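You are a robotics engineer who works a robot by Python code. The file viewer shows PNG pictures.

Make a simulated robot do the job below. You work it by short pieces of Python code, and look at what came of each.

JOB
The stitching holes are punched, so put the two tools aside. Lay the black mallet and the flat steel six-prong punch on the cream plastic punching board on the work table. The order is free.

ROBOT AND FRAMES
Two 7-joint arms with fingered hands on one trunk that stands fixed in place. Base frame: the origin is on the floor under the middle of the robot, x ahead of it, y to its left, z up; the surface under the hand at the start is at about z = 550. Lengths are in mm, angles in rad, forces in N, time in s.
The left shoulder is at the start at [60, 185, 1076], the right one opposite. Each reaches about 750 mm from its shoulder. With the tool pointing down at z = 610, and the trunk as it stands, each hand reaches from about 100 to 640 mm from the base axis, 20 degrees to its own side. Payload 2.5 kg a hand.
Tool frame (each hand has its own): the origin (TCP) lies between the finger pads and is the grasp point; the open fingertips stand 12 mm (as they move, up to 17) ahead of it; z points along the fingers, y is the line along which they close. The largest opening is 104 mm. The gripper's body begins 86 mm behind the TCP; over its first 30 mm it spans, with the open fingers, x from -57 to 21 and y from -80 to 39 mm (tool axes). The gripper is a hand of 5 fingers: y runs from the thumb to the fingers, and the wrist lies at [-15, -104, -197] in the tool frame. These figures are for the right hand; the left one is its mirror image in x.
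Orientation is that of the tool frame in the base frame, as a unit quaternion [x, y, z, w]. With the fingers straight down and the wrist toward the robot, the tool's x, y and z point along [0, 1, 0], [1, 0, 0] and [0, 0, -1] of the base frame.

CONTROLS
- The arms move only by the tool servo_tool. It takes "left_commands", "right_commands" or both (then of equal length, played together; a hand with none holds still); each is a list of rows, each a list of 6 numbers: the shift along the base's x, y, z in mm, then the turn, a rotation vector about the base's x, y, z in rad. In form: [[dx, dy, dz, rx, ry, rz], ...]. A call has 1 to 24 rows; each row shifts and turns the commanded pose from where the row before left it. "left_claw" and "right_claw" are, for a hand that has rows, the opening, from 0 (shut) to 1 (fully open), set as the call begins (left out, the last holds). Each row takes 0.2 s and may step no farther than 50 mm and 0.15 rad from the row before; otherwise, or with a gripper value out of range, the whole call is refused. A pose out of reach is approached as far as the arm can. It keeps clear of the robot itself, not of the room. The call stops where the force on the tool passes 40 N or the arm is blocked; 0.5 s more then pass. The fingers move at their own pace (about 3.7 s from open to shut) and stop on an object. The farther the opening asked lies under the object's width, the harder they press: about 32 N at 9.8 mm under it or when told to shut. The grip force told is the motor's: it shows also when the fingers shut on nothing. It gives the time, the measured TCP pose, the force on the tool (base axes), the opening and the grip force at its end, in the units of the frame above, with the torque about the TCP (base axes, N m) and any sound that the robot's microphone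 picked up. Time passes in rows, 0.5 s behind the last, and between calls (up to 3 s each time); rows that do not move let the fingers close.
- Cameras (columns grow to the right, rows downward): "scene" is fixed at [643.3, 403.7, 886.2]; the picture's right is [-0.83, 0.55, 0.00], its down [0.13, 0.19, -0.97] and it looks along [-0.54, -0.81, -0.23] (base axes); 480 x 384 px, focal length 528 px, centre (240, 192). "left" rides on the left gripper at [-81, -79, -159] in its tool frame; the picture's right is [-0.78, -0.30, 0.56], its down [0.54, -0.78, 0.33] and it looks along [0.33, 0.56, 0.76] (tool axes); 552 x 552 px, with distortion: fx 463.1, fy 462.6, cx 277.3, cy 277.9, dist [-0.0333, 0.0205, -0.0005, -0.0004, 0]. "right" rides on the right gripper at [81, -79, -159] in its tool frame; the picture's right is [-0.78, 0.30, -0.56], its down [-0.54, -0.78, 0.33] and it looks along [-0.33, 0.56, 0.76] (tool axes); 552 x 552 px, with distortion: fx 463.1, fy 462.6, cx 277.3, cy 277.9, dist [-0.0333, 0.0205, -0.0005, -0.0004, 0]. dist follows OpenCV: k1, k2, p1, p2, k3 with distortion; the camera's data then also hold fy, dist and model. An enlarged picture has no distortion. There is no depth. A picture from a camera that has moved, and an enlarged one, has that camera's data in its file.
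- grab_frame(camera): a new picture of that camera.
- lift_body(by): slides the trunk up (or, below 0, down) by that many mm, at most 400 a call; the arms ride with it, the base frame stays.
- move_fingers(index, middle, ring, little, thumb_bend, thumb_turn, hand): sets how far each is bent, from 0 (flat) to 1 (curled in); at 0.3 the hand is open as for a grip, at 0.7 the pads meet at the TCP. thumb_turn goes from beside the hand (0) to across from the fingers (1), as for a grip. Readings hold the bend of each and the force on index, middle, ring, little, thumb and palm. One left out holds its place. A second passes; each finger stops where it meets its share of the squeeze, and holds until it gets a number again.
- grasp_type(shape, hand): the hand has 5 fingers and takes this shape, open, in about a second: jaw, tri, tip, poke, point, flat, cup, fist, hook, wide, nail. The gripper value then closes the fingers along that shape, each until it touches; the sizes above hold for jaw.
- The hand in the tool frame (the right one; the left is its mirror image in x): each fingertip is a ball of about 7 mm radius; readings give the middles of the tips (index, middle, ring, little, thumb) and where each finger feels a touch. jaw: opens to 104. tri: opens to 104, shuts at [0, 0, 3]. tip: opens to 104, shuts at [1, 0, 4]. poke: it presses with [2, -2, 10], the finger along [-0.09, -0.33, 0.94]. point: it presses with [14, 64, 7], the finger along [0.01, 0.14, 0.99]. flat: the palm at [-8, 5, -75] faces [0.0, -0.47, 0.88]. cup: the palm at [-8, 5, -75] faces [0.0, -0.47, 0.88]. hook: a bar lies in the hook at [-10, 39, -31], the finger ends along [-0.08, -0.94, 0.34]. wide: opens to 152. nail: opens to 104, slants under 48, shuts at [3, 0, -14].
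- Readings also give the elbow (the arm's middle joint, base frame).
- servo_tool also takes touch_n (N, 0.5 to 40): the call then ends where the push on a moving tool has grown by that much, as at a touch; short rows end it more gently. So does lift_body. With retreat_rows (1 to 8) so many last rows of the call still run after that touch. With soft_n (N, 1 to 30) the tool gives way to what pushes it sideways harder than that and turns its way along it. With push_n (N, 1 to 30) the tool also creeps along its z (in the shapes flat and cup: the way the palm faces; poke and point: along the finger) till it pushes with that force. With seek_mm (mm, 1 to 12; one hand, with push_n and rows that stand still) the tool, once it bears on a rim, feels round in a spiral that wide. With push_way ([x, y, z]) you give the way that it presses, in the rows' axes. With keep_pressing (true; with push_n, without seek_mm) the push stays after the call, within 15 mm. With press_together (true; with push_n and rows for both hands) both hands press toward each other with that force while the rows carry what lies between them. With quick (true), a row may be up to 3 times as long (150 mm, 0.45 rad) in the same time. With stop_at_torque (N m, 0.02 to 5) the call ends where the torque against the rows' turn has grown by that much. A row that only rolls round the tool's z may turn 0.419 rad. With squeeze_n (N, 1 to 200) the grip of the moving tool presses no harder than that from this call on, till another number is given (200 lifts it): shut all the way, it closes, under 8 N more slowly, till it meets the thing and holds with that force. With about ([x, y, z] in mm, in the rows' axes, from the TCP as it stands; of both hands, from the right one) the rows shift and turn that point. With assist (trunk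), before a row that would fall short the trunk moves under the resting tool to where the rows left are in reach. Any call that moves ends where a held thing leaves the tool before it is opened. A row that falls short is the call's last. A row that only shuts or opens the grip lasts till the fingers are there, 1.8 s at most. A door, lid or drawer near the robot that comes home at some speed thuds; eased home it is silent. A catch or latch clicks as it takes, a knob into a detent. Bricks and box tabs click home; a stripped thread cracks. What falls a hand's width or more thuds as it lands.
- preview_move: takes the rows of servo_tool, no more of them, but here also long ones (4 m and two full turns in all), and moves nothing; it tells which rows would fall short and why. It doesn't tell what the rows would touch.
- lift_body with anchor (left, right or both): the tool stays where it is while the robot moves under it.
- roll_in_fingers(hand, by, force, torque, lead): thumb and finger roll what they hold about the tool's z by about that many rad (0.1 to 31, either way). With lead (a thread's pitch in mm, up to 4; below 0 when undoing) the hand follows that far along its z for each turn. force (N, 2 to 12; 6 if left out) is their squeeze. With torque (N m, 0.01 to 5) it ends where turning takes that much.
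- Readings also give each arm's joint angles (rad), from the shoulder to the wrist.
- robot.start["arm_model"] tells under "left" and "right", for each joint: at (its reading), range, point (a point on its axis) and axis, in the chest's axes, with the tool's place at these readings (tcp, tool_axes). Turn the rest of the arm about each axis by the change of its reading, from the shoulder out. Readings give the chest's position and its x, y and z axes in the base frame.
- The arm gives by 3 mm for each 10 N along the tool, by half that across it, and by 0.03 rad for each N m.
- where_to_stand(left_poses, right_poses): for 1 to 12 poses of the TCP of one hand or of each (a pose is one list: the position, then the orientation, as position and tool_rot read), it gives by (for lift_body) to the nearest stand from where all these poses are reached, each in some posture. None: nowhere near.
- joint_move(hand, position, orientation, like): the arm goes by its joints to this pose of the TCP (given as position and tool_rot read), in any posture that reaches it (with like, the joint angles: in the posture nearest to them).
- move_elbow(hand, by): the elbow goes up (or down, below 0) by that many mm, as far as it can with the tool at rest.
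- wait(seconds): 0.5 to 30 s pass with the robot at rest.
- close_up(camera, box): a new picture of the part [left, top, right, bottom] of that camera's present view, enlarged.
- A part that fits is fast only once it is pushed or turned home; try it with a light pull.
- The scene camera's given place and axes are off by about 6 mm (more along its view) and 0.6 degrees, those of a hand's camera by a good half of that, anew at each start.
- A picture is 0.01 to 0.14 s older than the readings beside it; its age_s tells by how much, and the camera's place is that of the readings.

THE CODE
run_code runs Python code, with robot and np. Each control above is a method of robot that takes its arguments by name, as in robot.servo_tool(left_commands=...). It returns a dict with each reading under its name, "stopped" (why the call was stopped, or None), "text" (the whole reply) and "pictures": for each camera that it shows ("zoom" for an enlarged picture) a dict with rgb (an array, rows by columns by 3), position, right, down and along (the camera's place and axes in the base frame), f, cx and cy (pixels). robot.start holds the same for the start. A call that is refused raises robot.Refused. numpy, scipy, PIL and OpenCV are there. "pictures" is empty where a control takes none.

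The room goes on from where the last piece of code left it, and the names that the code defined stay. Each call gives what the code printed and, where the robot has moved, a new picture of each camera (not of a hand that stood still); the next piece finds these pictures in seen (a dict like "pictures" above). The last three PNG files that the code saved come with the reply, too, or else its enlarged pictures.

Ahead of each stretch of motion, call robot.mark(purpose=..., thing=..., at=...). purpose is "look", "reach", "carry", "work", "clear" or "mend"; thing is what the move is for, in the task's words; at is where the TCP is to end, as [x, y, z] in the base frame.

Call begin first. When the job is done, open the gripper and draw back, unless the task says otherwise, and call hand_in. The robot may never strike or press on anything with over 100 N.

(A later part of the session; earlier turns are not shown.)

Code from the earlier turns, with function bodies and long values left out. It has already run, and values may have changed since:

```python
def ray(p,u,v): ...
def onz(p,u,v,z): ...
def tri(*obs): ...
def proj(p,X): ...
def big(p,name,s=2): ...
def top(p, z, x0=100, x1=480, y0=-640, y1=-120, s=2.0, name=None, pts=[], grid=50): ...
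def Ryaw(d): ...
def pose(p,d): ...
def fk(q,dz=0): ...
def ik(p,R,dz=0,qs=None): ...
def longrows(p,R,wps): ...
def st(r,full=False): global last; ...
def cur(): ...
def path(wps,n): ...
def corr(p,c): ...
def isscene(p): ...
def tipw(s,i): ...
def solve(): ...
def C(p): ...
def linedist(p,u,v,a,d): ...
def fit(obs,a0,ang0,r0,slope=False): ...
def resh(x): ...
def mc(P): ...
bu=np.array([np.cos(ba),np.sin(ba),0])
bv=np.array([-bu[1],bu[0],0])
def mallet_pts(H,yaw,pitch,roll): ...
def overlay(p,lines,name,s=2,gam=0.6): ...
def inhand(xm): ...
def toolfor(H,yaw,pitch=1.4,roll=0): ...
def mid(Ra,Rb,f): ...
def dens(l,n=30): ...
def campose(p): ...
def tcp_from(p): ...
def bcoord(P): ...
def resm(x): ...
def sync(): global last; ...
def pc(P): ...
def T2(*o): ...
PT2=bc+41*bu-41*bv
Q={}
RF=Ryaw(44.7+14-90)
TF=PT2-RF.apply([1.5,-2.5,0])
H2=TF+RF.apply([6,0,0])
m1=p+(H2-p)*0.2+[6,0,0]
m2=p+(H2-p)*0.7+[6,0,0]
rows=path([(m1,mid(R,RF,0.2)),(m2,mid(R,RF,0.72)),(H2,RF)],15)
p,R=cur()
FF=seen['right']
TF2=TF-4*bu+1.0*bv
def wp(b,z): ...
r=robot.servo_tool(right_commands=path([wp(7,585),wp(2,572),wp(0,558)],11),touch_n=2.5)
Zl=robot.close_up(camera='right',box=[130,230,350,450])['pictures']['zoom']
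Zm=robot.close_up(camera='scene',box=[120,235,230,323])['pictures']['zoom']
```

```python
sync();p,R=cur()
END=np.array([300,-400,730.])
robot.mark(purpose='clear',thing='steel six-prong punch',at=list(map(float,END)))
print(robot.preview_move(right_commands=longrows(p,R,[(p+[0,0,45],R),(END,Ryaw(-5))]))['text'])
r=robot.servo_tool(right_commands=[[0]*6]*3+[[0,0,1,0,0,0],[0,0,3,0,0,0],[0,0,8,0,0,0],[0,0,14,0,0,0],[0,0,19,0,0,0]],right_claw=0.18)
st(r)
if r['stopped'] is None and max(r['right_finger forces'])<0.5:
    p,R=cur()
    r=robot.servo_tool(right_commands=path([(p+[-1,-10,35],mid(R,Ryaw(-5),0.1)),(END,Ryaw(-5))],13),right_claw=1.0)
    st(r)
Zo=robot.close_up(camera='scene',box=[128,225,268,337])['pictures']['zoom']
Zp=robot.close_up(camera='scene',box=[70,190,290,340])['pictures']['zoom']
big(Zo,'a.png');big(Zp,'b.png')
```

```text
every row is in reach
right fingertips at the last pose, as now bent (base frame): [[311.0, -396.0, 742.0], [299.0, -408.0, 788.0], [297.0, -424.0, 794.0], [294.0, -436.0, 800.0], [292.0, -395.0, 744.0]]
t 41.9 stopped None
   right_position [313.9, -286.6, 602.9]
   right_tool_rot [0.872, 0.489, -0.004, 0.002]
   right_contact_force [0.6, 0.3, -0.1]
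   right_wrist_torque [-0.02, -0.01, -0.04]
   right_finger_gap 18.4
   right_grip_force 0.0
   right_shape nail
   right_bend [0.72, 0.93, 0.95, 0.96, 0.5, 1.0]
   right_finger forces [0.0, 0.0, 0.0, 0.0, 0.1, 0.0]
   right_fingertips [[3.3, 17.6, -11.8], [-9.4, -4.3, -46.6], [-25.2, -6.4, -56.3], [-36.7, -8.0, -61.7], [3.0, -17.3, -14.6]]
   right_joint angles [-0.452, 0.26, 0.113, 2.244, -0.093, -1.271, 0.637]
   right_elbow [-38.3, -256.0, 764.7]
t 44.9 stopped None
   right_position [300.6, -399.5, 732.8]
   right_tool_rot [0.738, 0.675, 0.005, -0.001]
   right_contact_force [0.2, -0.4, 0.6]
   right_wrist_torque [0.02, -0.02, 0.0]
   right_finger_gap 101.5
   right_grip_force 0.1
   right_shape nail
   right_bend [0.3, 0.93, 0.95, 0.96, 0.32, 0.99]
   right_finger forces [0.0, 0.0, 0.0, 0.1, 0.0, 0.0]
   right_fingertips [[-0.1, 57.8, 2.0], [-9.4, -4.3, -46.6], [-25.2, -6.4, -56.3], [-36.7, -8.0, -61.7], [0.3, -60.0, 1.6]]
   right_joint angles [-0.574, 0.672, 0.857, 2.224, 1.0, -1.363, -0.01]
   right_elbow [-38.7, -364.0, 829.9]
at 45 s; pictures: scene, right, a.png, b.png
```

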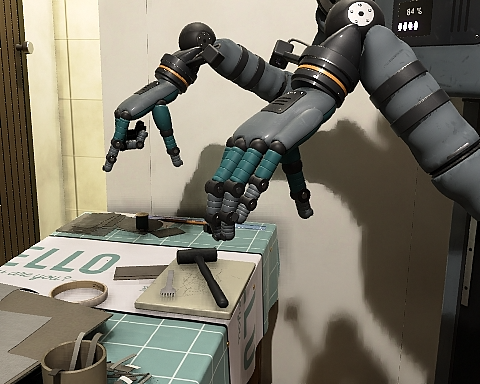

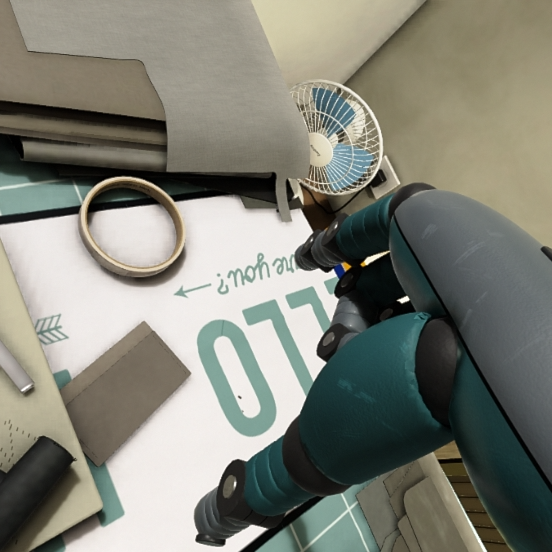

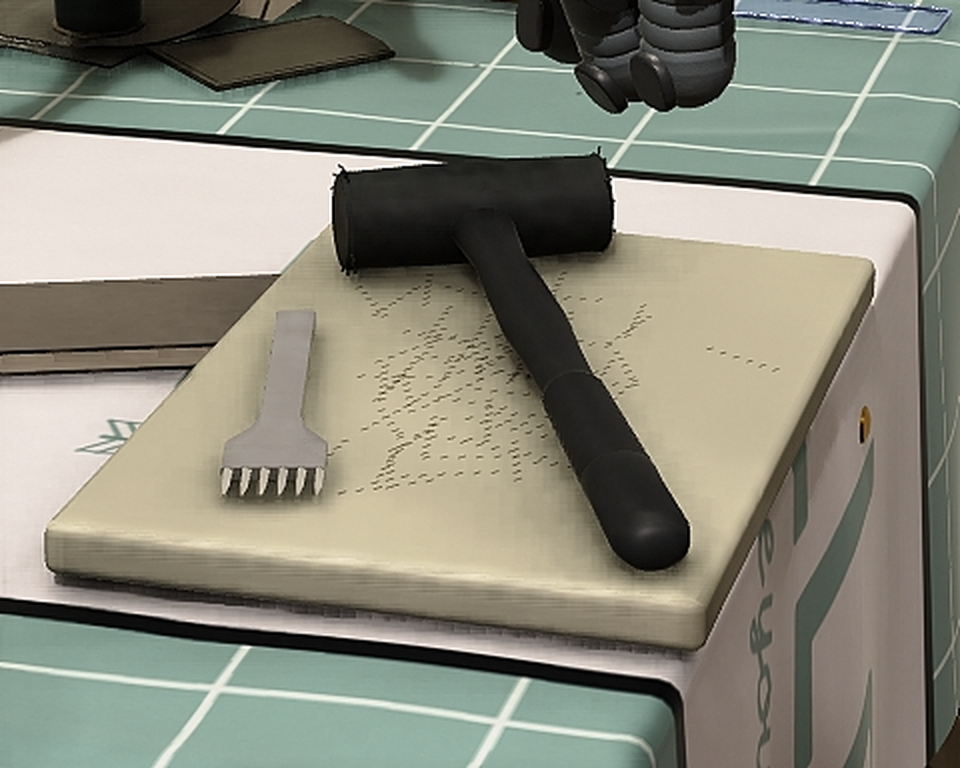

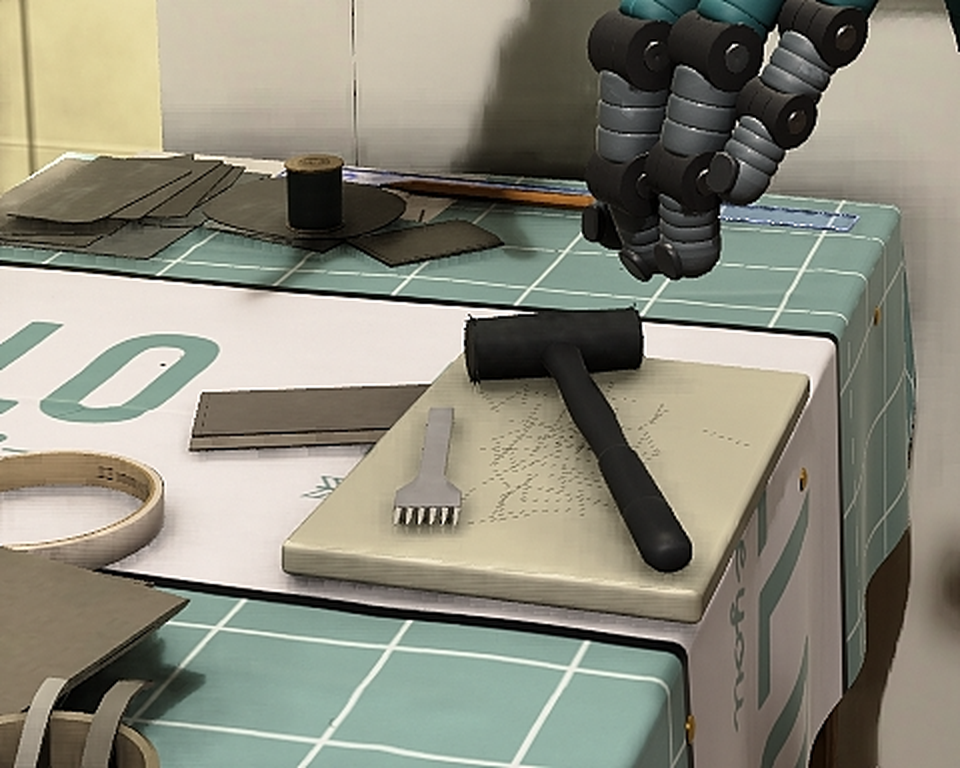

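Request:
hand_in()

```text
Handed in.
```

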